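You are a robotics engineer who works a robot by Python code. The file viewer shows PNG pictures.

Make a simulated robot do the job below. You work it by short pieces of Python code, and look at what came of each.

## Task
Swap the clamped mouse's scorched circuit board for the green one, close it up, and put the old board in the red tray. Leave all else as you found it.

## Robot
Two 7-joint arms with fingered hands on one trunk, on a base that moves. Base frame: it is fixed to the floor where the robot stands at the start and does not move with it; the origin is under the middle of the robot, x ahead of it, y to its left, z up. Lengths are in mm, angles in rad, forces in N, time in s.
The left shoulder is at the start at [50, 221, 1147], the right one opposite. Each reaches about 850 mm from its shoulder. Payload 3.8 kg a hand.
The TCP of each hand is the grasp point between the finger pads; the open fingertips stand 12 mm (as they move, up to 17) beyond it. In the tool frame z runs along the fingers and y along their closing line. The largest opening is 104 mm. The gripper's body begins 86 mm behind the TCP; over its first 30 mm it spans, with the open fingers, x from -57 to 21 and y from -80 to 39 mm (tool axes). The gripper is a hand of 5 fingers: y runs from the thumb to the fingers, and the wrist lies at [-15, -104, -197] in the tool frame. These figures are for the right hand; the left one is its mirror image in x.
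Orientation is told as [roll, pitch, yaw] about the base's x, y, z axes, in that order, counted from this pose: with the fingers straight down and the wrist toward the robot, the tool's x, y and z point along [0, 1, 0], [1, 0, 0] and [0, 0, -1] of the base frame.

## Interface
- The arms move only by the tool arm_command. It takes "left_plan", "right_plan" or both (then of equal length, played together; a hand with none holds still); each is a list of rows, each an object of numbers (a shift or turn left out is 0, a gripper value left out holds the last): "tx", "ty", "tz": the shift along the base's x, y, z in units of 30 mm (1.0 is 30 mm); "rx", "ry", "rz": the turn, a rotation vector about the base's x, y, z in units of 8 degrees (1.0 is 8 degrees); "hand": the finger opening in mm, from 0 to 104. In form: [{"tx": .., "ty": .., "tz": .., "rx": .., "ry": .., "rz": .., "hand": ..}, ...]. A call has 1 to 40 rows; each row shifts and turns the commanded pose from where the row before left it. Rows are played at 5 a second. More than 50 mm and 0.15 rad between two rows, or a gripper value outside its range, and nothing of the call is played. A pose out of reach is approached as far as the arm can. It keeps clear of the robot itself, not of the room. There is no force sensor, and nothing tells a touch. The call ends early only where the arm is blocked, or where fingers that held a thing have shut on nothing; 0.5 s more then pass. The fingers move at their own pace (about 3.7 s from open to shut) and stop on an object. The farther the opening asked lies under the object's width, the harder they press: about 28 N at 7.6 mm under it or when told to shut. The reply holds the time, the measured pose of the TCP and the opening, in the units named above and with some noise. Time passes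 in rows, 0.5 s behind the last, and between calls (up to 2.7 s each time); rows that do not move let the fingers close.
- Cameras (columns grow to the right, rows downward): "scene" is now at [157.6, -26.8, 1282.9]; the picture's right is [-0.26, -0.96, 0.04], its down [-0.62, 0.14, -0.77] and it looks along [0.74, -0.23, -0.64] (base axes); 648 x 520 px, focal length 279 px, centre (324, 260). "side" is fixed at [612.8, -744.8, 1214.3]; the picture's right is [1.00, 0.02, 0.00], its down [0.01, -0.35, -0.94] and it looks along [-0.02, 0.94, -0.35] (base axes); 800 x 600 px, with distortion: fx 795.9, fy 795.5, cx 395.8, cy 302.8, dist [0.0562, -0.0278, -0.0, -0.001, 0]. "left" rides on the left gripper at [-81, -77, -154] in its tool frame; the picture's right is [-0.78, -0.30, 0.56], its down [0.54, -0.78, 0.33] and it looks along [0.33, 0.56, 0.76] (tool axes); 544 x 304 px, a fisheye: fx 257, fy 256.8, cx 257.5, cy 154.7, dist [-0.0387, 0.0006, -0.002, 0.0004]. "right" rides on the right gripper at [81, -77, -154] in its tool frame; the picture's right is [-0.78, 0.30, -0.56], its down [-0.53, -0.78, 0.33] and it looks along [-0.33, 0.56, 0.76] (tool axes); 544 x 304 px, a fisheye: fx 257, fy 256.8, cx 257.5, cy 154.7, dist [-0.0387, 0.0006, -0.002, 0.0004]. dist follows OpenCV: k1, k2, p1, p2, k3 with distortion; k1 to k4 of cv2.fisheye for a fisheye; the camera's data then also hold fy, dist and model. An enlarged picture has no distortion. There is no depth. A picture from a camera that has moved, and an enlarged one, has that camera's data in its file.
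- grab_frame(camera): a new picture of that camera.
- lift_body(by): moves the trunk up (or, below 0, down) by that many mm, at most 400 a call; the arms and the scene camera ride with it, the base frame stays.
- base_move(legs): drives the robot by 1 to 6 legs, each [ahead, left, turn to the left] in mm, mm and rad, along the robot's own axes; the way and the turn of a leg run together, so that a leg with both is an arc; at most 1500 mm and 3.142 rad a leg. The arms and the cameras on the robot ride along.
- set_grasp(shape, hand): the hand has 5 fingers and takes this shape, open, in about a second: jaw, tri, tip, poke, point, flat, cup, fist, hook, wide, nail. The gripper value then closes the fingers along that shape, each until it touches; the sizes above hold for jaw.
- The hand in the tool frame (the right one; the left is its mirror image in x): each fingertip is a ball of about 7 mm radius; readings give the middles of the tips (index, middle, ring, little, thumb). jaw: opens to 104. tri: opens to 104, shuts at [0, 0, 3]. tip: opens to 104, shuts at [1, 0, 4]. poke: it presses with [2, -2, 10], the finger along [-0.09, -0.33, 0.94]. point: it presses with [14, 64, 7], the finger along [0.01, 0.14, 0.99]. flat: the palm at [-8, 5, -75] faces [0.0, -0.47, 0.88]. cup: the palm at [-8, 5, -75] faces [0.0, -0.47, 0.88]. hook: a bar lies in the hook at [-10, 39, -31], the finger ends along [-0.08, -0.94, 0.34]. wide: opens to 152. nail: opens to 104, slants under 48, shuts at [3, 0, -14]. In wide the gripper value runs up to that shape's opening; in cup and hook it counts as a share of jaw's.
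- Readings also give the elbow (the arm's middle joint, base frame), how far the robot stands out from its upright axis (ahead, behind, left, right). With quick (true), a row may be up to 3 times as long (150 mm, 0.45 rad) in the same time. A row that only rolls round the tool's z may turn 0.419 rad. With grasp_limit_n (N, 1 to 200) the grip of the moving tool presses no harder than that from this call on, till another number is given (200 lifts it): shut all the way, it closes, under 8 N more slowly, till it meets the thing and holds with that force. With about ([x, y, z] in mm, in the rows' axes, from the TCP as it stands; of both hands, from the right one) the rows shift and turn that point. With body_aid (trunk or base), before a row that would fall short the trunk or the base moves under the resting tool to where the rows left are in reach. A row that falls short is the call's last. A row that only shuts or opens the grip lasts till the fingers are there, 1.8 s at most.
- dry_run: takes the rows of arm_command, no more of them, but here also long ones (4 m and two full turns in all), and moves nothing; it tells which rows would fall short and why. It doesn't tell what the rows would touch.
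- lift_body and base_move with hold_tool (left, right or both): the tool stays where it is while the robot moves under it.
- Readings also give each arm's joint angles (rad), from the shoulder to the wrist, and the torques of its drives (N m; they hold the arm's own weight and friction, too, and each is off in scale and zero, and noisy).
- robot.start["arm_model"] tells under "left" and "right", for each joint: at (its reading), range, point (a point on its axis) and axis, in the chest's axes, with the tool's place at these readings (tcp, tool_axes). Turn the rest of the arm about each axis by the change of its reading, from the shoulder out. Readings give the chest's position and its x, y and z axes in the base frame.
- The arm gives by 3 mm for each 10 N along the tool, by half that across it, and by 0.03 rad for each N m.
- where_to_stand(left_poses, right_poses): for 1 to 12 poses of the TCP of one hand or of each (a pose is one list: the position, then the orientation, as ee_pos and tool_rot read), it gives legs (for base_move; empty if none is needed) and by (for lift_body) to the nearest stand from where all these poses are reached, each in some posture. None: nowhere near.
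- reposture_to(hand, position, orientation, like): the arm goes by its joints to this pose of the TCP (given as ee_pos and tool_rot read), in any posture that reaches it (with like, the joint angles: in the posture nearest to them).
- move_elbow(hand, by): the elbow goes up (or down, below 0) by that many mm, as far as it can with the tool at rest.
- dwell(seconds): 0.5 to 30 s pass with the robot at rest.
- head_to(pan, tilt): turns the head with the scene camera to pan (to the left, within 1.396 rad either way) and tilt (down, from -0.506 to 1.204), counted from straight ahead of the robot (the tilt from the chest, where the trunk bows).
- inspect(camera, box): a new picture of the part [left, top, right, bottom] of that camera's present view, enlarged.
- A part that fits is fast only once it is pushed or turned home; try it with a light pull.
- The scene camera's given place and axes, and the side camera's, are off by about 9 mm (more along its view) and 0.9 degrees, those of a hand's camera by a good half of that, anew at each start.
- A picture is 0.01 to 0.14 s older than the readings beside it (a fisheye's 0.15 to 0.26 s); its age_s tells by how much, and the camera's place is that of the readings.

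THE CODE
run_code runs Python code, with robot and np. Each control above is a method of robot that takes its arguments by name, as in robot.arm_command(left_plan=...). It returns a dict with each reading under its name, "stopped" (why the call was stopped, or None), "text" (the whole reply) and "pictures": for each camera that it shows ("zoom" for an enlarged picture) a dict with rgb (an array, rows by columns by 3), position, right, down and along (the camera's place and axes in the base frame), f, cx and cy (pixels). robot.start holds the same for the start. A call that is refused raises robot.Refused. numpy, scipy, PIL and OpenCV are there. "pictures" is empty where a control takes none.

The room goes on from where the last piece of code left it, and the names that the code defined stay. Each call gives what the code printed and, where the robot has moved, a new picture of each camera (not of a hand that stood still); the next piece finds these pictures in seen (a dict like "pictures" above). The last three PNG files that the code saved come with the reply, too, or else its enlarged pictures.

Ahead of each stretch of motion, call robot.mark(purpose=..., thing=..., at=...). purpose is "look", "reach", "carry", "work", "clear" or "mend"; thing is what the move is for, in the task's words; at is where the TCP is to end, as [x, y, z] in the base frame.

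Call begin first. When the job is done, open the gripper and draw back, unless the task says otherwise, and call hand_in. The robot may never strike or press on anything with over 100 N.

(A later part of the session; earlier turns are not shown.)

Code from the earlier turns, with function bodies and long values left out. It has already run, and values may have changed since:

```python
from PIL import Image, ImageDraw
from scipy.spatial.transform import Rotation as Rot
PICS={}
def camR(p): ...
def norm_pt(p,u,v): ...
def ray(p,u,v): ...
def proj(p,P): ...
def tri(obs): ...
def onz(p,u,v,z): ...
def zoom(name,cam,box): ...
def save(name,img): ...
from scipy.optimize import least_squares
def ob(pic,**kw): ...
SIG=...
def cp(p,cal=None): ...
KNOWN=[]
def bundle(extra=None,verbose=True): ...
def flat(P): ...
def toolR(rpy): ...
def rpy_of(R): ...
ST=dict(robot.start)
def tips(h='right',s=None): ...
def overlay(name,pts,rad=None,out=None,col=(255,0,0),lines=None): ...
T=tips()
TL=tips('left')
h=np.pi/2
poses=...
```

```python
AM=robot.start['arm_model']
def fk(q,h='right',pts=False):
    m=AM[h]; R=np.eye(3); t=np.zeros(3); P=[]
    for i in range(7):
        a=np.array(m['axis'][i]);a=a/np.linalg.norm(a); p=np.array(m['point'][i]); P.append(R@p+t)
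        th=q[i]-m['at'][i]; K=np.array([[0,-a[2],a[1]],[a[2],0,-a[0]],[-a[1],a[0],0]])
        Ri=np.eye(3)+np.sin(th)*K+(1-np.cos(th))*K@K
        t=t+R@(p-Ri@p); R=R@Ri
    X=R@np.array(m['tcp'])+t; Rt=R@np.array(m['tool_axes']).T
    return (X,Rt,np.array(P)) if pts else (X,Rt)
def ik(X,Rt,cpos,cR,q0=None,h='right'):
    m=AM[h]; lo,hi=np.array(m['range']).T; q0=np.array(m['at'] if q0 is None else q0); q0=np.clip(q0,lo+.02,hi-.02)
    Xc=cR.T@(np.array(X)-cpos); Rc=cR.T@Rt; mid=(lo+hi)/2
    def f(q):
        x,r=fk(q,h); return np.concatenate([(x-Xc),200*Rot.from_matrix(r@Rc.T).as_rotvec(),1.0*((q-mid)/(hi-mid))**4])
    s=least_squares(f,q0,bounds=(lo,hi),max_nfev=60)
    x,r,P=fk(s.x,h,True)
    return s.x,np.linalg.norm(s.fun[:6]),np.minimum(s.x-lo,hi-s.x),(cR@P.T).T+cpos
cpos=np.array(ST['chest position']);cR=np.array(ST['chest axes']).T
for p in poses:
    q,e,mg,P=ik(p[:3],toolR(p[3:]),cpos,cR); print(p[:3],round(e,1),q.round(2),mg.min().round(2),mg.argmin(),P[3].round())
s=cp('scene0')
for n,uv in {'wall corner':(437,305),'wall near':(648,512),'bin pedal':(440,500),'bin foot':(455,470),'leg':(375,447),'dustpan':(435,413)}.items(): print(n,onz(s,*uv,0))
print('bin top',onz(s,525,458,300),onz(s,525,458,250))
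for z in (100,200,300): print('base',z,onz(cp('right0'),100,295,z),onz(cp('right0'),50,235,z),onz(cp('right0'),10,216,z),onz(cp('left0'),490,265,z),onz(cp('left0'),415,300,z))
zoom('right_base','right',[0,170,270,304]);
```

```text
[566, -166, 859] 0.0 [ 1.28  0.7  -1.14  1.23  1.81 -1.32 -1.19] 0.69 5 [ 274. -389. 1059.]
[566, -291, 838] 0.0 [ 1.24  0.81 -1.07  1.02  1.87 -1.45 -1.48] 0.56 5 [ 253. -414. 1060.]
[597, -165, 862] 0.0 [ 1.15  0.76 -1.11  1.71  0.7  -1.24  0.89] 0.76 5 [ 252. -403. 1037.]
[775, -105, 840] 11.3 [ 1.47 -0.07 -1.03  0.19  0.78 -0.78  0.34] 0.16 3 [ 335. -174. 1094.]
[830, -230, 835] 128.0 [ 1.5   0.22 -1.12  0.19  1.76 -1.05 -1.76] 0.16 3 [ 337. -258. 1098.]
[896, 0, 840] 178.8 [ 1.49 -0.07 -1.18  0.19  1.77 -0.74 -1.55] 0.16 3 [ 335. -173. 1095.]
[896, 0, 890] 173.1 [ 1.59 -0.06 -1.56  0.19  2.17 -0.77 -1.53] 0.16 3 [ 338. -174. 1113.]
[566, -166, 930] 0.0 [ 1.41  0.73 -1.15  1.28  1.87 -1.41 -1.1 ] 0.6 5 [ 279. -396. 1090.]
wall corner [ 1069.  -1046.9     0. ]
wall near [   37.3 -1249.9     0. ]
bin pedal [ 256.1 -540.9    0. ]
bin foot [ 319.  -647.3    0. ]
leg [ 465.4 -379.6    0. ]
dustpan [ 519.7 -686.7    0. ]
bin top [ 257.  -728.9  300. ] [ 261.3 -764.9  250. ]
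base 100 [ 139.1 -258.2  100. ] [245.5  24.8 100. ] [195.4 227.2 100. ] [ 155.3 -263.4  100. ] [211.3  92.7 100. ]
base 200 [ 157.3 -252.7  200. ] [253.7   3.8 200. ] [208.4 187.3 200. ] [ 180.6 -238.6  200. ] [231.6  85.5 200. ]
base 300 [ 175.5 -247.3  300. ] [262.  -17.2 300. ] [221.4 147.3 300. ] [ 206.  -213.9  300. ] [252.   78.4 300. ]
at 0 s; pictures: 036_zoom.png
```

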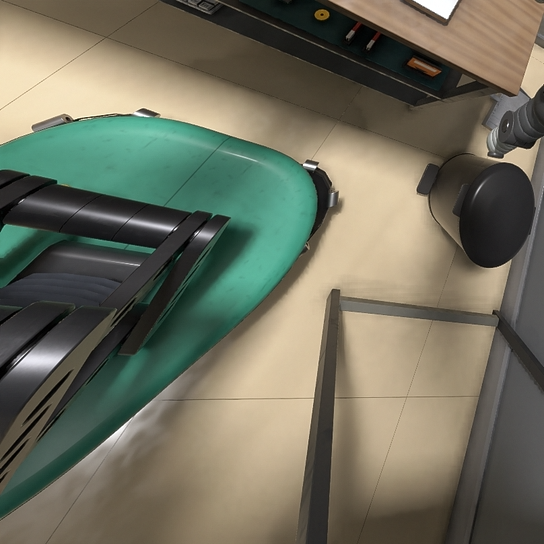

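```python
p=cp('right_base')
for n,uv in {'frame corner':(335,292),'frame wall':(497,318),'frame up':(322,540),'pedal':(424,180),'wheel':(335,200),'basefront':(145,113),'b2':(312,165)}.items(): print(n,[onz(p,*uv,z) for z in (0,150,700)])
zoom('right_low','right',[60,230,330,304])
for ps in ([[896,0,840,0,0,0]],[[896,0,840,0,0,0],[896,0,880,0,0,0],[566,-166,859,0,0,h],[566,-166,850,0,0,0]],[[896,0,840,0,-0.4,h]],[[896,0,840,0.4,0,h]],[[896,0,840,-0.4,0,h]],[[896,0,840,0,0,h],[566,-166,859,0,0,h]]):
    print(ps,robot.where_to_stand(right_poses=ps)['text'])
```

```text
frame corner [array([ -72.4, -437.7,    0. ]), array([ -20.3, -407.2,  150. ]), array([ 171. , -295.2,  700. ])]
frame wall [array([  -78.9, -1031. ,     0. ]), array([ -26. , -924.3,  150. ]), array([ 168.3, -533.2,  700. ])]
frame up [array([-474.9, -688.5,    0. ]), array([-371.1, -625.8,  150. ]), array([   9.5, -395.8,  700. ])]
pedal [array([ 246.8, -544.2,    0. ]), array([ 258., -500.,  150.]), array([ 299. , -337.9,  700. ])]
wheel [array([ 125.9, -299.2,    0. ]), array([ 152.6, -286.5,  150. ]), array([ 250.5, -239.7,  700. ])]
basefront [array([196.7, 238.5,   0. ]), array([214.3, 182.3, 150. ]), array([278.9, -23.9, 700. ])]
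b2 [array([ 193.4, -180.6,    0. ]), array([ 211.4, -183. ,  150. ]), array([ 277.6, -192. ,  700. ])]
[[896, 0, 840, 0, 0, 0]] legs: [[75.0, 75.0, 0.0], [0.0, 0.0, 0.524]]
by: -200.0
[[896, 0, 840, 0, 0, 0], [896, 0, 880, 0, 0, 0], [566, -166, 859, 0, 0, 1.5707963267948966], [566, -166, 850, 0, 0, 0]] legs: [[75.0, 75.0, 0.0], [0.0, 0.0, 0.524]]
by: -200.0
[[896, 0, 840, 0, -0.4, 1.5707963267948966]] legs: [[75.0, -75.0, 0.0], [0.0, 0.0, 1.047]]
by: -200.0
[[896, 0, 840, 0.4, 0, 1.5707963267948966]] legs: None
by: None
[[896, 0, 840, -0.4, 0, 1.5707963267948966]] legs: [[75.0, -75.0, 0.0], [0.0, 0.0, 1.047]]
by: -200.0
[[896, 0, 840, 0, 0, 1.5707963267948966], [566, -166, 859, 0, 0, 1.5707963267948966]] legs: [[75.0, -75.0, 0.0], [0.0, 0.0, 1.047]]
by: -200.0
at 0 s; pictures: scene, side, 037_zoom.png
```

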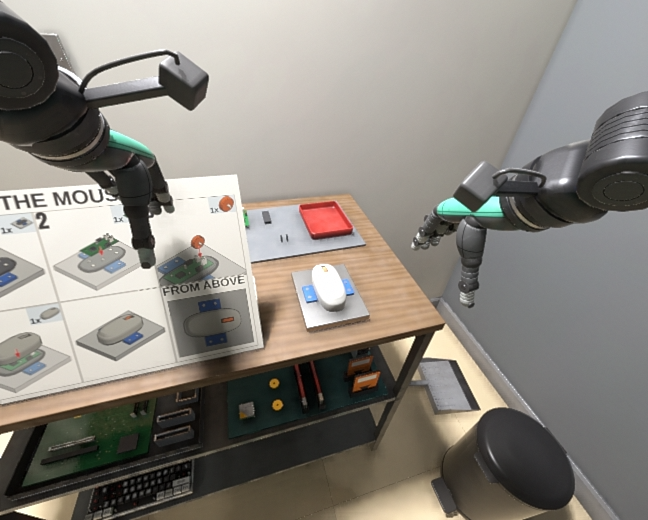

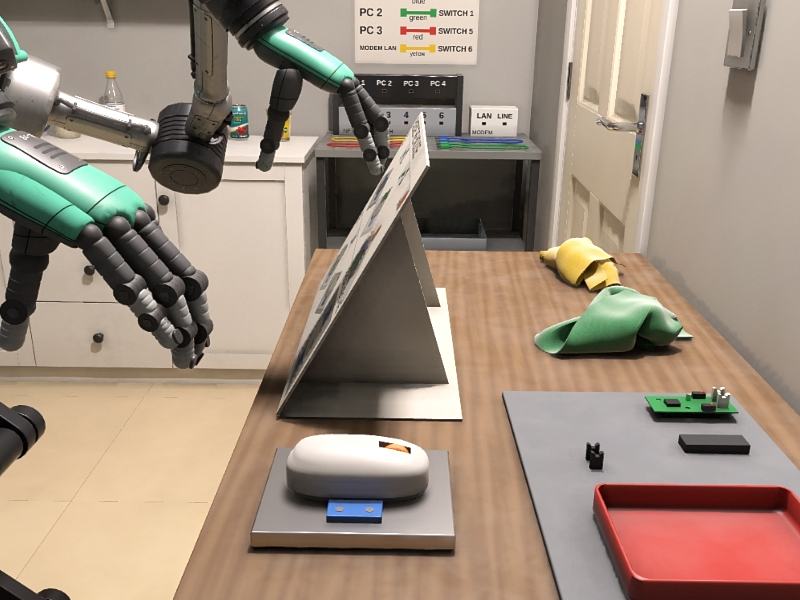

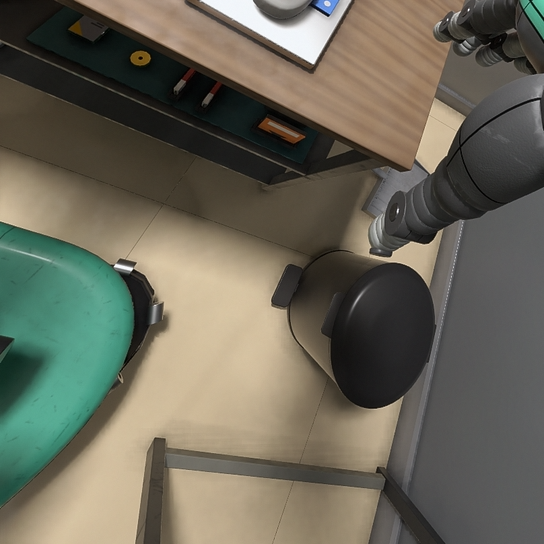

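```python
def row(d=(0,0,0),rv=(0,0,0),hand=None):
    r={'tx':d[0]/30,'ty':d[1]/30,'tz':d[2]/30,'rx':np.degrees(rv[0])/8,'ry':np.degrees(rv[1])/8,'rz':np.degrees(rv[2])/8}
    r={k:float(v) for k,v in r.items()}
    if hand is not None: r['hand']=float(hand)
    return r
def dry(ps,hd='right'):
    X=np.array(ST[hd+'_ee_pos']);R=toolR(ST[hd+'_tool_rot']);rows=[]
    for p in ps:
        X2=np.array(p[:3],float);R2=toolR(p[3:6]);rows.append(row(X2-X,Rot.from_matrix(R2@R.T).as_rotvec()));X,R=X2,R2
    return robot.dry_run(**{hd+'_plan':rows})
r=dry([[566,-166,930,0,0,h],[566,-166,859,0,0,h],[566,-166,930,0,0,h],[566,-291,900,0,0,h],[566,-291,838,0,0,h]]);print(r['text']);print(r.keys())
r=dry([[566,-166,930,0,0,h],[896,0,890,0,0,h]]);print(r['text'])
r=dry([[566,-166,930,0,0,0],[896,0,890,0,0,0]]);print(r['text'])
o,d=ray(cp('side0'),45,425);print([o+d*(y-o[1])/d[1] for y in(-100,0,100)])
```

```text
every row is in reach
right fingertips at the last pose, as now bent (base frame): [[560.0, -233.0, 836.0], [577.0, -232.0, 835.0], [594.0, -232.0, 839.0], [609.0, -234.0, 858.0], [566.0, -350.0, 837.0]]
dict_keys(['stopped', 'text', 'every row is in reach', 'right fingertips at the last pose, as now bent (base frame)', 'pictures'])
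right hand would fall short: row 2 (row 2: the arm is stretched; short by 270.0 mm and 0.0 rad; no clear posture reaches the last pose from here; it does with the base 300.0 mm ahead and 0.0 to the left; with body_aid the robot looks for a place from which the rows are in reach)
right fingertips at the last pose, as now bent (base frame): [[890.0, 58.0, 888.0], [907.0, 59.0, 887.0], [924.0, 59.0, 891.0], [939.0, 57.0, 910.0], [896.0, -59.0, 889.0]]
right hand would fall short: row 2 (row 2: the arm is stretched; short by 153.0 mm and 0.0 rad; no clear posture reaches the last pose from here; it does with the base 200.0 mm ahead and 0.0 to the left and the trunk moved by -150.0; with body_aid the robot looks for a place from which the rows are in reach)
right fingertips at the last pose, as now bent (base frame): [[954.0, 6.0, 888.0], [955.0, -11.0, 887.0], [955.0, -28.0, 891.0], [953.0, -43.0, 910.0], [837.0, 0.0, 889.0]]
[array([ 271.92917041, -100.        ,  854.37976405]), array([219.35909958,   0.        , 799.32607684]), array([166.78902875, 100.        , 744.27238963])]
at 0 s; pictures: scene, side
```

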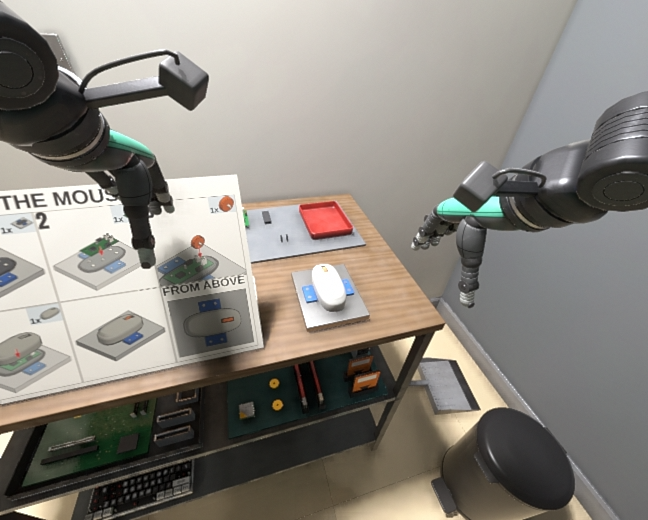

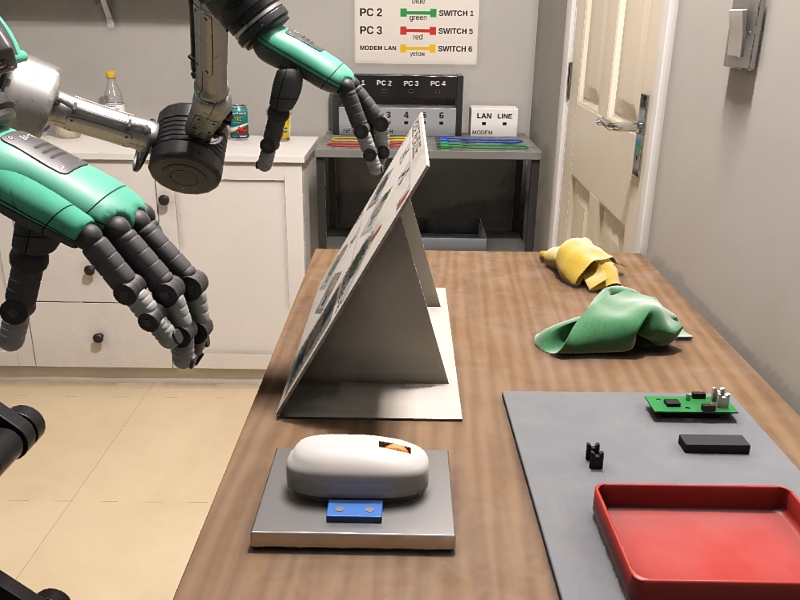

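```python
zoom('left_base','left',[400,200,544,304]);zoom('scene_low','scene',[150,300,470,520]);zoom('right_b2','right',[0,200,130,304])
```

```text
at 0 s; pictures: 049_zoom.png, 050_zoom.png, 051_zoom.png
```

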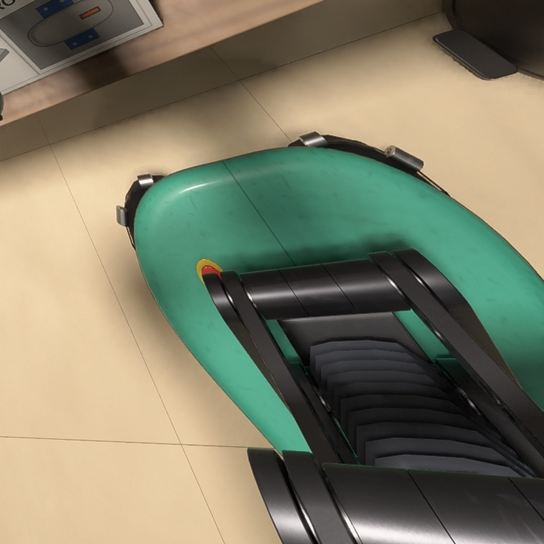

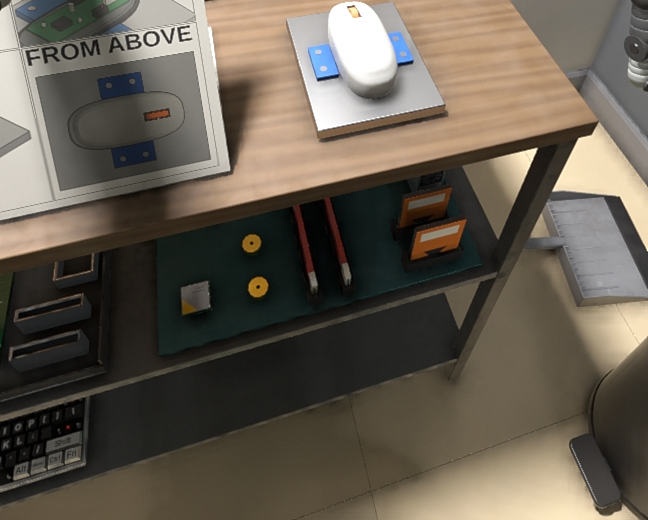

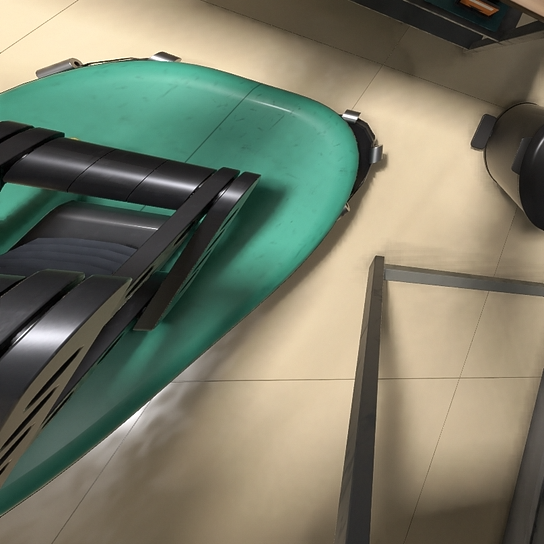

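```python
L=cp('left_base');Rr=cp('right_b2')
for n,a,b in [('R tab1',(313,138),(352,115)),('R tab2',(405,158),(377,154)),('L tab1',(146,180),(167,56)),('L tab2',(121,214),(58,68)),('front',(223,161),(262,84)),('low joint R',(415,249),(261,175)),('pedal',(434,37),(487,114))]:
    print(n,tri([(L,*a),(Rr,*b)]))
print('rear outline',[onz(Rr,*uv,150) for uv in [(345,210),(270,290),(170,380),(0,510)]])
print('leg',tri([(cp('scene_low'),453,380),(cp('right_low'),264,188)]),'shelf',tri([(cp('scene_low'),496,275),(cp('right_low'),308,173)]))
print(onz(cp('scene_low'),0,255,823),onz(cp('scene_low'),598,123,823))
```

```text
R tab1 (array([ 207.3, -179.2,  125.7]), [2.6, 2.6])
R tab2 (array([ 145.1, -282.9,  114.1]), [3.2, 3.2])
L tab1 (array([210.9, 185.7, 143.7]), [6.4, 6.4])
L tab2 (array([148.4, 294.7, 120.8]), [2.6, 2.6])
front (array([222.6,   4.2, 206.2]), [3.0, 3.0])
low joint R (array([ 146.4, -127.8,  440.7]), [2.5, 2.5])
pedal (array([ 297.9, -549. ,  -35.7]), [5.6, 5.6])
rear outline [array([  47.5, -285.7,  150. ]), array([ -81.3, -242.5,  150. ]), array([-190.4, -185.1,  150. ]), array([-300.1, -100.3,  150. ])]
leg (array([ 453.7, -368.1,    3.9]), [0.3, 0.3]) shelf (array([ 464.5, -366.2,  437.2]), [0.3, 0.3])
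[437.7 159.7 823. ] [ 441.1 -377.5  823. ]
at 0 s; pictures: none, as the robot has not moved
```

```python
def ony(p,u,v,y):
    o,d=ray(p,u,v); return (o+d*(y-o[1])/d[1]).round(1)
def onx(p,u,v,x):
    o,d=ray(p,u,v); return (o+d*(x-o[0])/d[0]).round(1)
S=cp('side_pl')
print(ony(S,161,240,-167),ony(S,657,240,-165),ony(S,400,340,-197),ony(S,400,262,-197),ony(S,340,118,-157))
print([onz(cp('scene_pl'),*uv,844.3) for uv in [(148,212),(207,202),(236,288),(174,299),(412,167),(450,247)]])
print([onz(cp('right_pl'),*uv,844.3) for uv in [(263,184),(207,245),(457,315),(419,373),(420,291),(378,348)]])
def sell(c,a,b,n,z,yaw=0):
    t=np.linspace(0,2*np.pi,100);P=np.c_[a*np.sign(np.cos(t))*abs(np.cos(t))**(2/n),b*np.sign(np.sin(t))*abs(np.sin(t))**(2/n),0*t]
    return Rot.from_euler('z',yaw).apply(P)+[c[0],c[1],z]
for n in ['side_pl','scene_pl','right_pl']:
    overlay(n,[[565.8,-165.6,880]],lines=[sell((565.8,-165.6),56,31,2.6,z,0.012) for z in(845,862)])
```

```text
[ 505.6 -167.   852.7] [ 626.  -165.   854.7] [ 566.1 -197.   846. ] [ 566.3 -197.   866.9] [ 548.7 -157.   881.7]
[array([ 585.5, -113.4,  844.3]), array([ 585.8, -135.8,  844.3]), array([ 542.2, -136.1,  844.3]), array([ 542. , -113.7,  844.3]), array([ 587.3, -217. ,  844.3]), array([ 544.3, -217. ,  844.3])]
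[array([ 585.8, -113.5,  844.3]), array([ 541.1, -114.6,  844.3]), array([ 587.9, -216.9,  844.3]), array([ 545.8, -216.4,  844.3]), array([ 586.9, -195.8,  844.3]), array([ 545. , -194.9,  844.3])]
at 0 s; pictures: side_pl.png, scene_pl.png, right_pl.png
```

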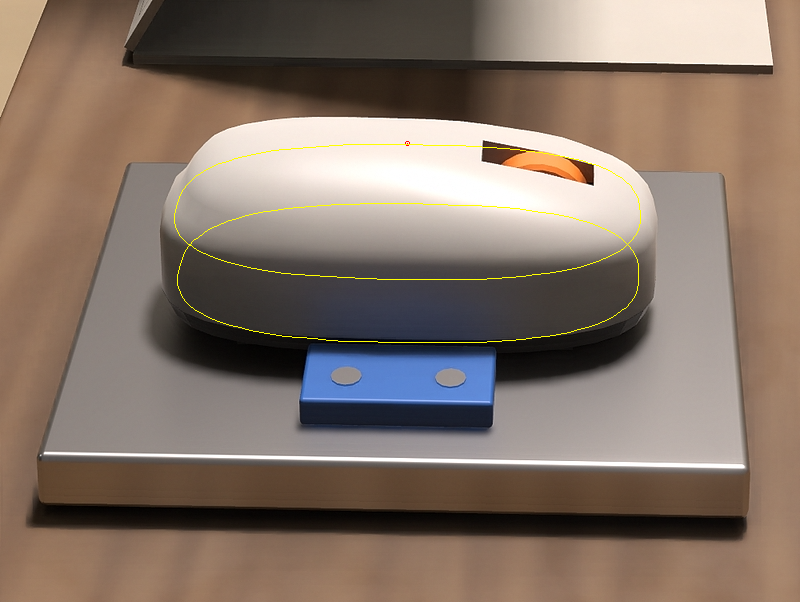

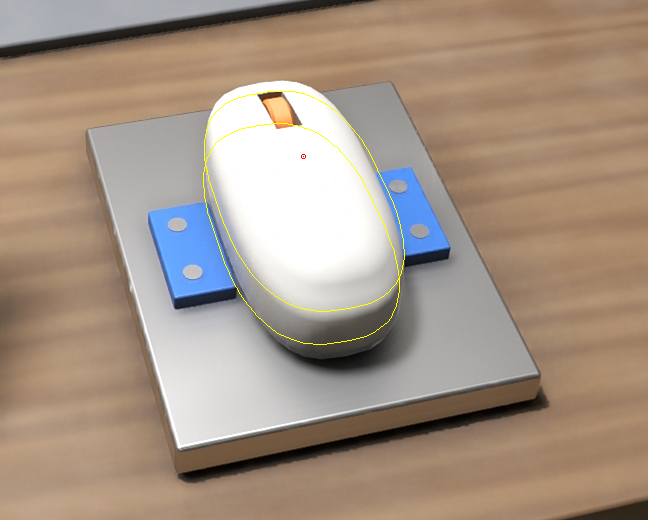

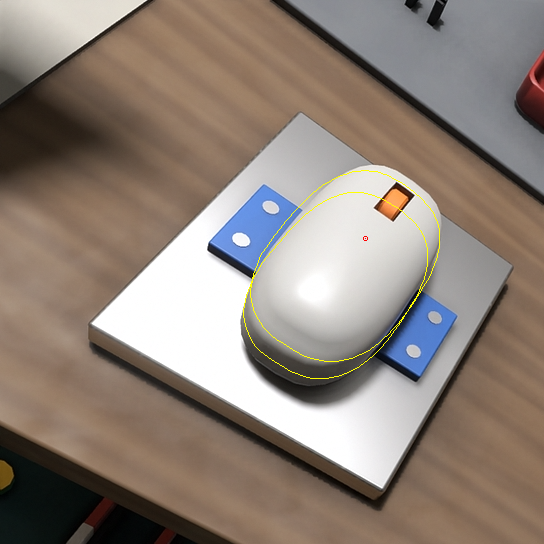

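```python
CMD={'X':np.array(ST['right_ee_pos'],float),'R':toolR([0,0,0])}
LOG=[]
def upd(r,show=True):
    for k,v in r.items():
        if k not in('pictures',): ST[k]=v
    LOG.append({k:v for k,v in r.items() if k!='pictures'})
    if show:
        print('stopped',r['stopped'],'t',r.get('time_s'))
        for k in ['right_ee_pos','right_tool_rot','right_width','right_fingertips','right_joint angles','right_joint torques','right_elbow','chest position']: print(' ',k,np.array(r.get(k)).tolist())
        print('  cmd',CMD['X'].round(1),rpy_of(CMD['R']).round(3))
    return r
def plan(way,rpy=None,hand=None,step=40,rot_span=(0,1),hand_span=(0,1),n=None,blend=25):
    P=[CMD['X']]+[np.array(w,float) for w in way]; pts=[P[0]]
    for i in range(1,len(P)-1):
        a,b,c=P[i-1:i+2]; la=np.linalg.norm(b-a);lc=np.linalg.norm(c-b); r1=min(blend,la/2);r2=min(blend,lc/2)
        s=b+(a-b)/la*r1;e=b+(c-b)/lc*r2
        pts+=[(1-t)**2*s+2*t*(1-t)*b+t*t*e for t in np.linspace(0,1,12)]
    pts=np.array(pts+[P[-1]]); s=np.r_[0,np.cumsum(np.linalg.norm(np.diff(pts,axis=0),axis=1))]
    R2=CMD['R'] if rpy is None else (toolR(rpy) if np.ndim(rpy)==1 else rpy); rv=Rot.from_matrix(R2@CMD['R'].T).as_rotvec()
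    if n is None: n=int(max(1,np.ceil(1.5*s[-1]/step),np.ceil(1.5*np.linalg.norm(rv)/0.145/(rot_span[1]-rot_span[0]))))
    t=np.linspace(0,1,n+1);u=3*t**2-2*t**3
    X=np.array([np.interp(u*s[-1],s,pts[:,k]) for k in range(3)]).T
    w=np.clip((u-rot_span[0])/(rot_span[1]-rot_span[0]),0,1)
    rows=[row(X[i+1]-X[i],rv*(w[i+1]-w[i]),hand if (hand is not None and t[i+1]>=hand_span[0]) else None) for i in range(n)]
    return rows,P[-1],R2
def go(way,rpy=None,hand=None,show=True,limit=None,tail=0,**kw):
    rows,X,R=plan(way,rpy,hand,**kw); rows+= [row()]*tail
    a={} if limit is None else {'grasp_limit_n':limit}
    r=robot.arm_command(right_plan=rows,**a); CMD['X']=X;CMD['R']=R
    if r['stopped']: print(r['text'])
    return upd(r,show)
def grip(w,limit=None,n=1,show=True):
    a={} if limit is None else {'grasp_limit_n':limit}
    return upd(robot.arm_command(right_plan=[{'hand':float(w)}]+[row()]*(n-1),**a),show)
def look(name,cam,P,half):
    p=robot.grab_frame(camera=cam)['pictures'][cam]; p['cam']=cam; q=cp(p)
    u,v=proj(q,P)[0]; H,W=p['rgb'].shape[:2]; r=half*p['f']/np.linalg.norm(np.array(P)-q['position'])
    asp={'scene':648/520,'side':4/3}.get(cam,1)
    z=zoom(name,cam,[max(0,u-r*asp),max(0,v-r),min(W,u+r*asp),min(H,v+r)])
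    z['st']={k:ST[k] for k in ['right_ee_pos','right_tool_rot','right_fingertips','right_width']}; z['cmd']=dict(CMD); return z
YAW=0.012
robot.mark(purpose="reach",thing="the mouse's top shell",at=[564,-165.6,905])
upd(robot.set_grasp(shape='tri',hand='right'))
r=go([[564,-165.6,960],[564,-165.6,905]],[0,0,h+YAW],hand=84,blend=60,rot_span=(0,.9))
print(r['text'])
```

```text
stopped None t 0.9
  right_ee_pos [412.1, -277.8, 1015.6]
  right_tool_rot [0.001, 0.0, -0.002]
  right_width 102.4
  right_fingertips [[9.4, 58.1, 3.1], [-9.5, 59.0, 4.0], [-24.8, -7.0, -51.4], [-37.6, -7.9, -56.1], [-0.1, -59.5, 2.8]]
  right_joint angles [0.089, 1.482, 0.326, 2.424, 1.239, -1.382, 0.841]
  right_joint torques [7.01, 9.78, 7.39, -1.52, -0.68, 0.53, -0.13]
  right_elbow [75.1, -514.8, 1128.7]
  chest position [11.2, 0.6, 1153.2]
  cmd [ 412.2 -277.8 1015.6] [0. 0. 0.]
stopped None t 5.1
  right_ee_pos [563.0, -166.4, 905.1]
  right_tool_rot [0.002, -0.002, 1.584]
  right_width 84.5
  right_fingertips [[8.4, 48.3, 4.0], [-9.6, 49.0, 3.2], [-25.0, -7.1, -54.8], [-36.5, -8.4, -62.3], [-0.2, -49.4, 2.8]]
  right_joint angles [-1.162, 2.447, 0.998, 1.278, 2.571, -1.052, -1.395]
  right_joint torques [16.37, 2.45, 8.14, -3.16, 0.52, 0.14, -0.15]
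  right_elbow [286.7, -387.1, 1193.0]
  chest position [11.3, -1.3, 1151.4]
  cmd [ 564.  -165.6  905. ] [0.    0.    1.583]
time_s: 5.1
left_ee_pos: [509.3, 87.4, 1067.3]
left_tool_rot: [0.0, -0.001, 0.003]
left_width: 103.9
left_shape: jaw
left_fingertips: [[-6.6, 57.9, 2.3], [11.0, 58.6, 3.9], [27.7, 59.7, 0.1], [43.2, 57.1, -19.1], [0.2, -59.1, 0.9]]
left_joint angles: [1.234, 0.412, -0.672, 1.974, 0.656, -2.014, 0.855]
left_joint torques: [12.98, 0.67, 5.89, 2.59, -0.5, 0.58, -0.2]
left_elbow: [304.5, 322.3, 1039.9]
right_ee_pos: [563.0, -166.4, 905.1]
right_tool_rot: [0.002, -0.002, 1.584]
right_width: 84.5
right_shape: tri
right_fingertips: [[8.4, 48.3, 4.0], [-9.6, 49.0, 3.2], [-25.0, -7.1, -54.8], [-36.5, -8.4, -62.3], [-0.2, -49.4, 2.8]]
right_joint angles: [-1.162, 2.447, 0.998, 1.278, 2.571, -1.052, -1.395]
right_joint torques: [16.37, 2.45, 8.14, -3.16, 0.52, 0.14, -0.15]
right_elbow: [286.7, -387.1, 1193.0]
right joints allow a turn about the tool's z of: [0.873, -0.175]
trunk travel left (down, up): [-225.0, 231.0]
robot x, y, heading: [-1.2, -0.4, -0.001]
stands out: [626.0, 316.0, 392.0, 466.0]
chest position: [11.3, -1.3, 1151.4]
chest axes: [[0.9899, 0.0, -0.142], [0.0, 1.0, 0.0002], [0.142, -0.0002, 0.9899]]
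head pan, tilt: [-0.269, 0.559]
at 5 s; pictures: scene, right, side
```

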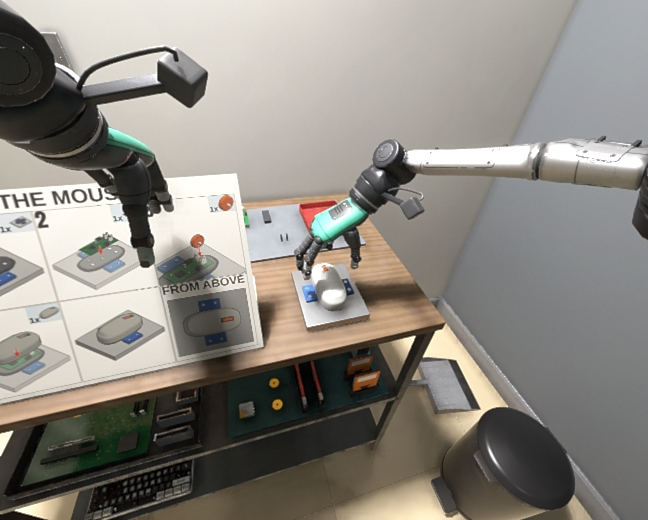

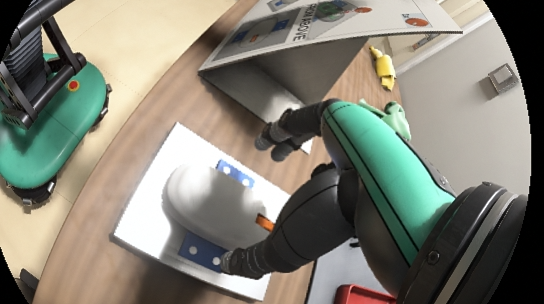

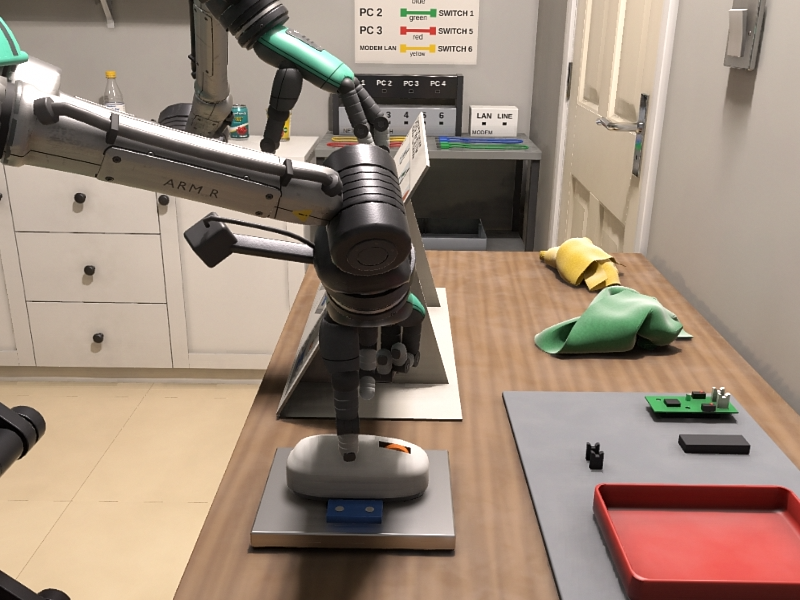

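```python
zoom('right_1','right',[100,110,300,304]);look('scene_1','scene',[565,-166,875],95);look('side_1','side',[565,-166,875],75);
```

```text
at 5 s; pictures: 055_zoom.png, 057_zoom.png, 059_zoom.png
```

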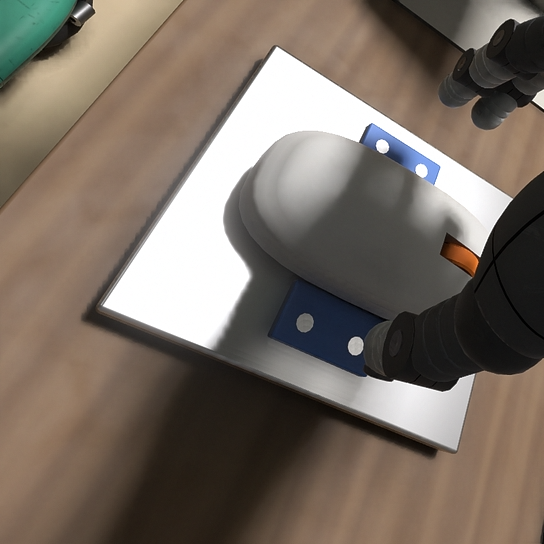

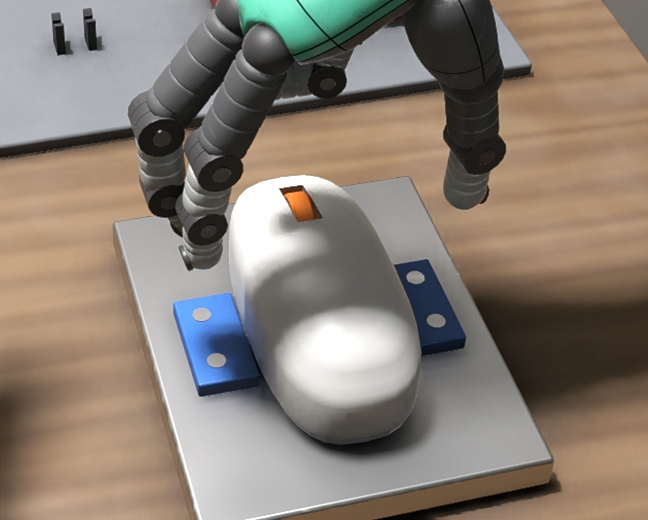

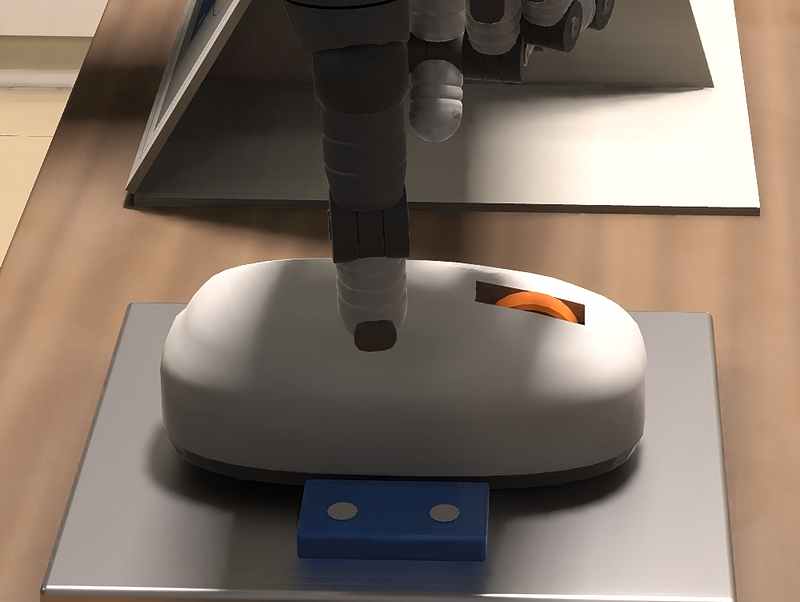

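```python
ob('right_1',pl_mp=(276,46),pl_mm=(100,305),pl_pm=(458,451),scr_mm=(305,322.5),scr_pm=(356.5,346),scr_mp=(383,146.5),scr_pp=(421,171),slot_mp=(446,233),slot_mm=(440,254))
ob('scene_1',pl_pp=(114,222),pl_pm=(409,177),pl_mm=(553,459),scr_mm=(436,320.5),scr_pm=(415.5,277.5),scr_mp=(216.5,360.5),scr_pp=(201.5,314.5))
T=tips()
KNOWN+=[('scene_1',464,190,T[4],1.2),('scene_1',203,250,T[0],1.2),('side_1',435,116,T[1],1.2),('side_1',372,313,T[4],1.2),('right_1',454,92,T[0],1),('right_1',486,114,T[1],1),('right_1',386,349,T[4],1.5)]
T0=tips('right',robot.start)
KNOWN+=[('right_h0',272,80,T0[0],1),('right_h0',306,107,T0[1],1),('right_h0',347,124,T0[2],1)]
SIG['scene']=(9,np.radians(.9)/1.7)
bundle(flat)
```

```text
pl_pp [ 643.7 -101.4  836.2] []
pl_pm [ 645.4 -229.1  836.3] [('left_pl', 1.0), ('right_1', 0.7)]
pl_mm [ 487.4 -231.2  836.3] [('left_pl', 2.4)]
pl_mp [ 485.4 -103.4  836.3] [('left_pl', 2.0)]
scr_mm [ 554.3 -209.4  844.2] []
scr_pm [ 578.3 -209.1  844.1] []
slot_mp [ 583.3 -161.2  878.5] []
slot_pp [ 609.9 -161.   872.6] []
slot_mm [ 583.4 -170.7  878.4] []
slot_pm [ 610.  -170.7  872.2] []
scr_mp [ 552.4 -123.5  844.7] [('left_pl', 0.9)]
scr_pp [ 576.5 -123.2  844.6] [('left_pl', 1.2)]
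mat_mm [ 722.1 -317.3  825.6] []
blk_mm [866.1 -82.5 837.8] [('right_mat', 1.0), ('scene_mat', 0.7)]
blk_mp [866.  -62.7 837.8] []
blk_pp [924.9 -61.5 838.1] []
blk_pm [925.3 -80.9 837.7] []
gb_mm [854.3 -20.4 840. ] []
gb_pm [937.4 -17.9 839.9] []
known [('side_rh0', 1.0), ('side_rh0', 1.2), ('side_rh0', 1.7), ('side_lh0', 1.3), ('side_lh0', 0.4), ('scene_rh0', 0.6), ('scene_rh0', 0.7), ('scene_rh0', 0.8), ('scene_rh0', 0.3), ('scene_1', 1.4), ('scene_1', 1.0), ('side_1', 1.7), ('side_1', 1.6), ('right_1', 2.4), ('right_1', 2.2), ('right_1', 0.8), ('right_h0', 0.6), ('right_h0', 1.5), ('right_h0', 1.3)]
scene [ 0.3 -1.4 21.7] [-0.16  0.12 -0.54]
side [ 1.2  3.5 -5.7] [ 0.58 -0.35 -0.51]
right [2.7 3.6 1.2] [ 0.29 -0.05  0.37]
left [-4.1  1.8  8.6] [-0.14 -0.64  0.07]
at 5 s; pictures: none, as the robot has not moved
```

```python
robot.mark(purpose="reach",thing="the mouse's top shell",at=[565.5,-166,859.5])
r=go([[566,-165.6,859.5]],hand=76,step=18,show=False)
print(r['right_ee_pos'],r['right_joint torques'],r['right_fingertips'])
r=grip(50,limit=20,n=2)
look('scene_2','scene',[565,-166,860],70);look('side_2','side',[565,-166,860],60);zoom('right_2','right',[130,90,330,290]);
```

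```text
[566.6, -165.1, 862.4] [16.43, 2.14, 7.27, -4.0, 0.55, -0.09, -0.17] [[8.7, 44.9, 3.9], [-9.0, 45.7, 3.6], [-25.0, -7.1, -54.8], [-35.6, -8.2, -62.0], [0.5, -46.5, 2.8]]
stopped None t 8.1
  right_ee_pos [566.9, -164.9, 861.4]
  right_tool_rot [0.002, -0.002, 1.584]
  right_width 51.3
  right_fingertips [[9.3, 32.7, 3.7], [-9.4, 33.0, 3.5], [-25.5, -6.9, -61.6], [-36.4, -6.8, -67.7], [-0.2, -34.6, 2.9]]
  right_joint angles [-1.157, 2.539, 0.806, 1.227, 2.773, -0.96, -1.552]
  right_joint torques [17.84, 1.47, 7.07, -3.57, 0.4, -0.09, -0.1]
  right_elbow [298.6, -370.4, 1193.6]
  chest position [11.6, -1.0, 1151.5]
  cmd [ 566.  -165.6  859.5] [0.    0.    1.583]
at 8 s; pictures: scene, right, side, 063_zoom.png, 065_zoom.png, 066_zoom.png
```

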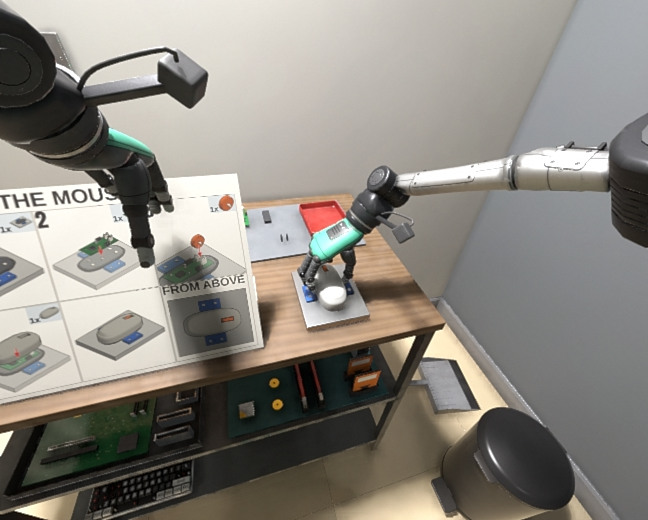

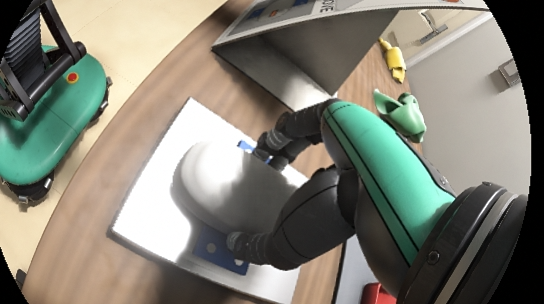

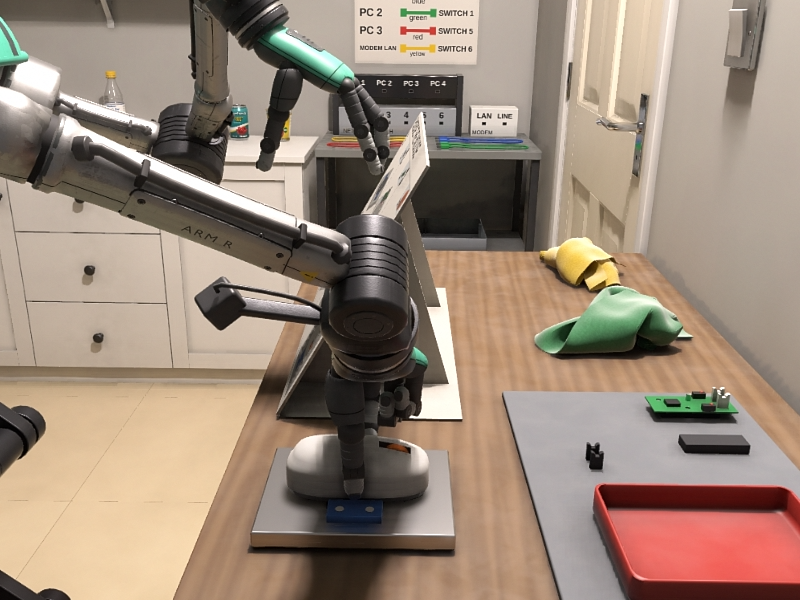

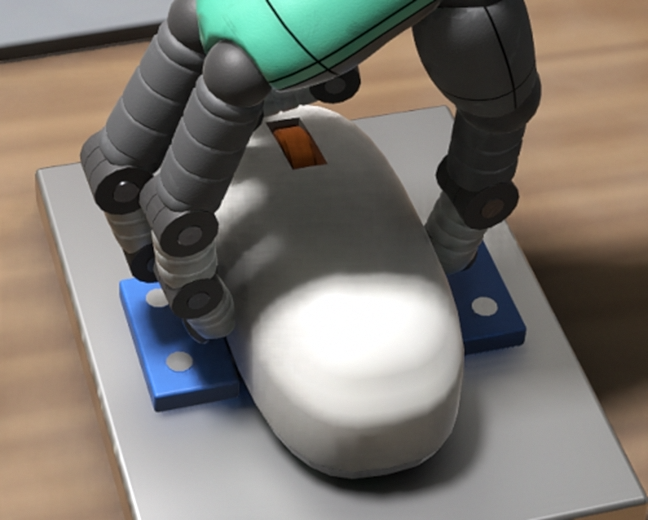

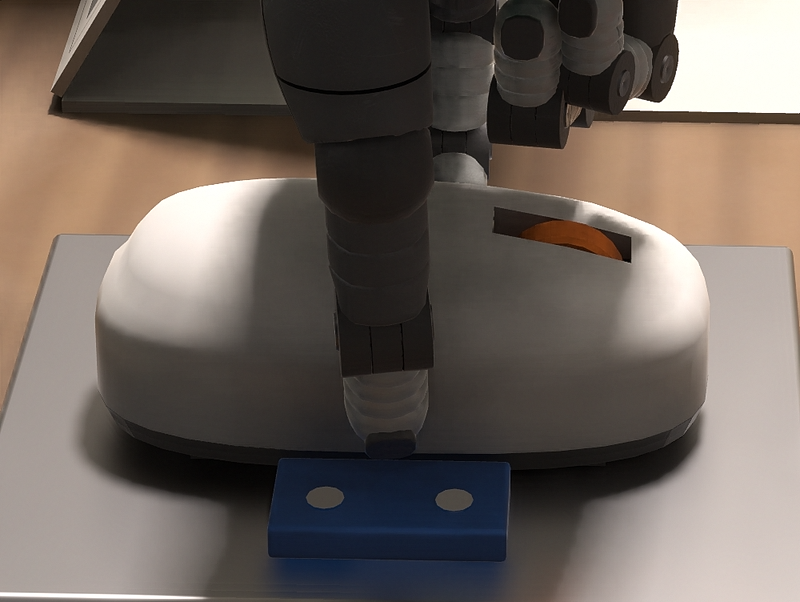

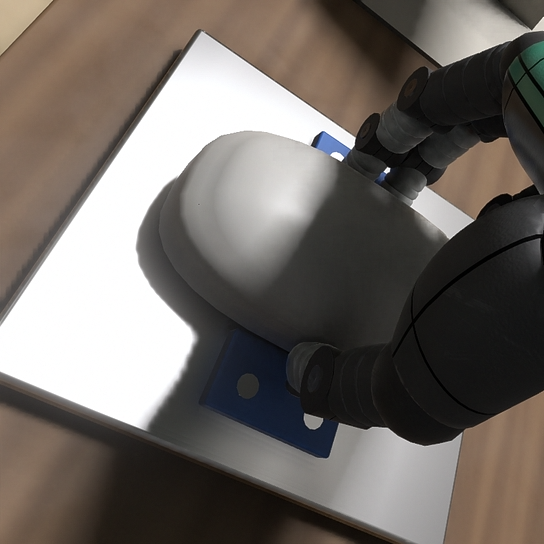

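```python
T=tips()
for n in ['scene_2','side_2','right_2']: overlay(n,T[[0,1,4]],7,lines=[sell((565.5,-166.3),60,29,2.6,z,0.012) for z in(845.5,)])
r=dry([[566,-166,910,0,0,h],[566,-300,900,0,0,h],[566,-300,838,0,0,h]]);print(r['text'])
```

```text
right hand would fall short: row 3 (row 3: joint 1, 5 at its end (1 is at the shoulder); short by 20.0 mm and 0.0 rad; another posture of the arm reaches the last pose; with body_aid the robot looks for a place from which the rows are in reach)
right fingertips at the last pose, as now bent (base frame): [[556.0, -268.0, 833.0], [574.0, -268.0, 833.0], [590.0, -308.0, 899.0], [601.0, -308.0, 905.0], [565.0, -336.0, 834.0]]
at 8 s; pictures: scene, side, scene_2.png, side_2.png, right_2.png
```

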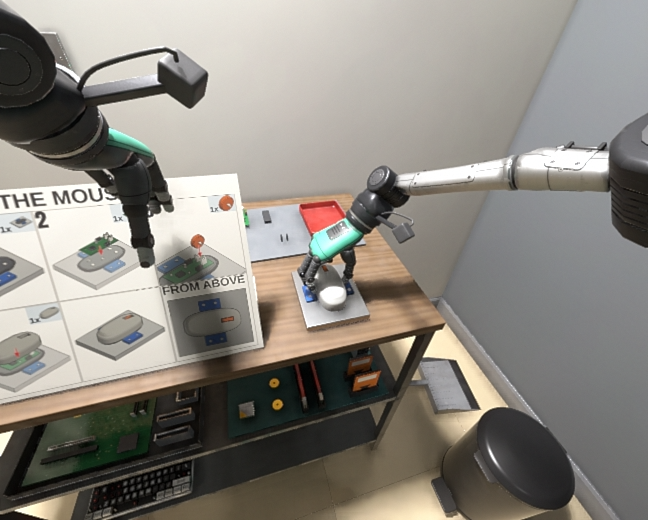

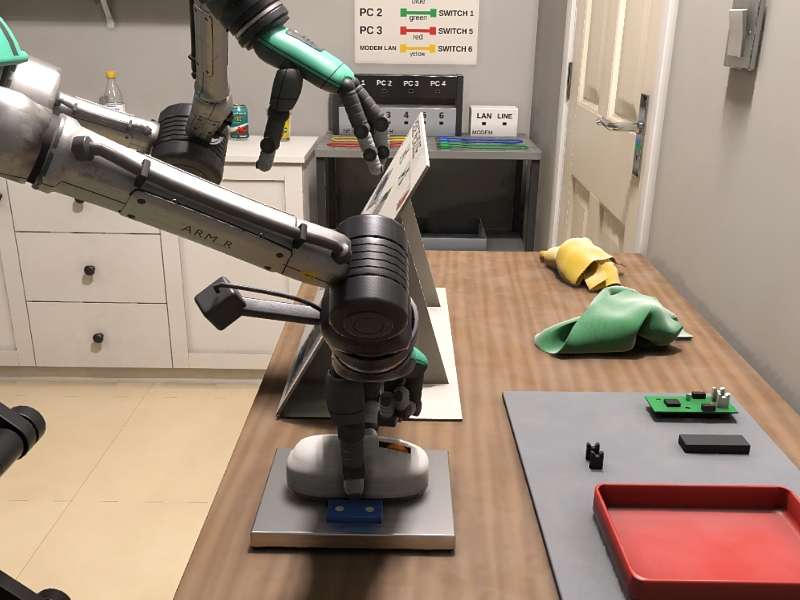

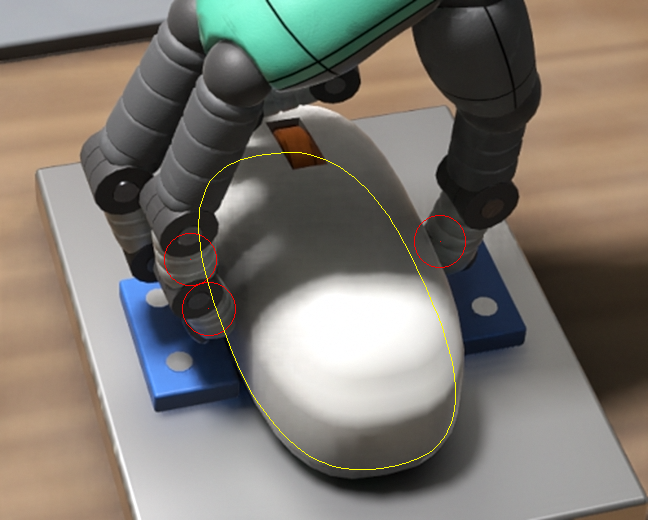

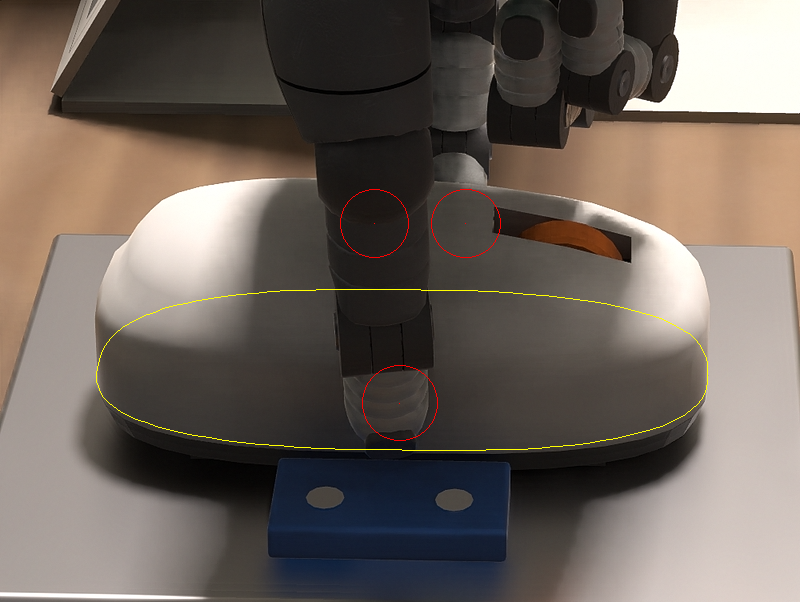

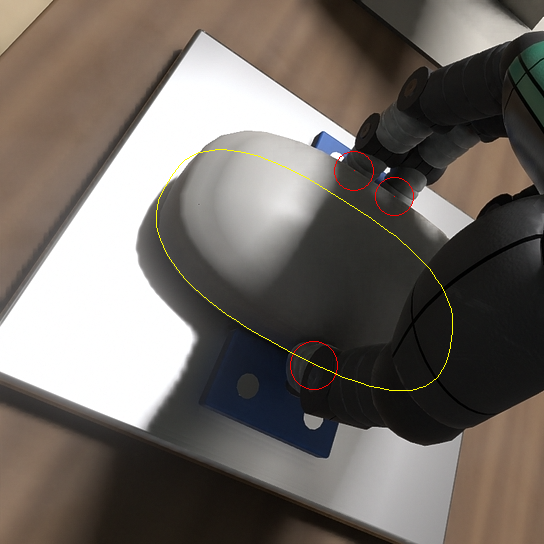

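```python
SH0={'cmd':dict(CMD),'st':dict(ST)}
robot.mark(purpose="work",thing="the mouse's top shell",at=[566,-165.6,872])
r=grip(0,limit=22,n=1)
SH1={'cmd':dict(CMD),'st':dict(ST)}
zoom('right_2b','right',[130,90,330,290]);look('side_2b','side',[565,-166,860],60)
r=go([[566,-165.6,873]],n=5)
look('scene_3','scene',[565,-166,860],70);look('side_3','side',[565,-166,860],60);zoom('right_3','right',[130,90,330,290]);
```

```text
stopped None t 9.0
  right_ee_pos [566.9, -165.0, 861.4]
  right_tool_rot [0.002, -0.002, 1.582]
  right_width 47.7
  right_fingertips [[8.9, 32.4, 4.1], [-9.4, 32.1, 3.9], [-24.9, -4.4, -65.1], [-36.7, -6.5, -69.9], [0.7, -33.9, 3.0]]
  right_joint angles [-1.157, 2.539, 0.806, 1.227, 2.773, -0.96, -1.552]
  right_joint torques [17.76, 1.14, 6.92, -3.14, 0.31, -0.08, -0.13]
  right_elbow [298.6, -370.4, 1193.6]
  chest position [11.5, -1.0, 1151.5]
  cmd [ 566.  -165.6  859.5] [0.    0.    1.583]
stopped None t 10.3
  right_ee_pos [565.4, -166.4, 873.9]
  right_tool_rot [0.002, -0.002, 1.584]
  right_width 46.3
  right_fingertips [[9.2, 30.7, 3.8], [-9.4, 32.1, 3.9], [-24.9, -4.4, -65.1], [-36.7, -6.5, -69.9], [0.7, -33.9, 3.0]]
  right_joint angles [-1.164, 2.512, 0.864, 1.237, 2.707, -0.986, -1.506]
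  right_joint torques [17.8, 1.72, 7.57, -3.22, 0.57, 0.0, -0.16]
  right_elbow [297.3, -376.1, 1199.4]
  chest position [10.9, -0.6, 1153.9]
  cmd [ 566.  -165.6  873. ] [0.    0.    1.583]
at 10 s; pictures: scene, right, side, 076_zoom.png, 078_zoom.png, 079_zoom.png
```

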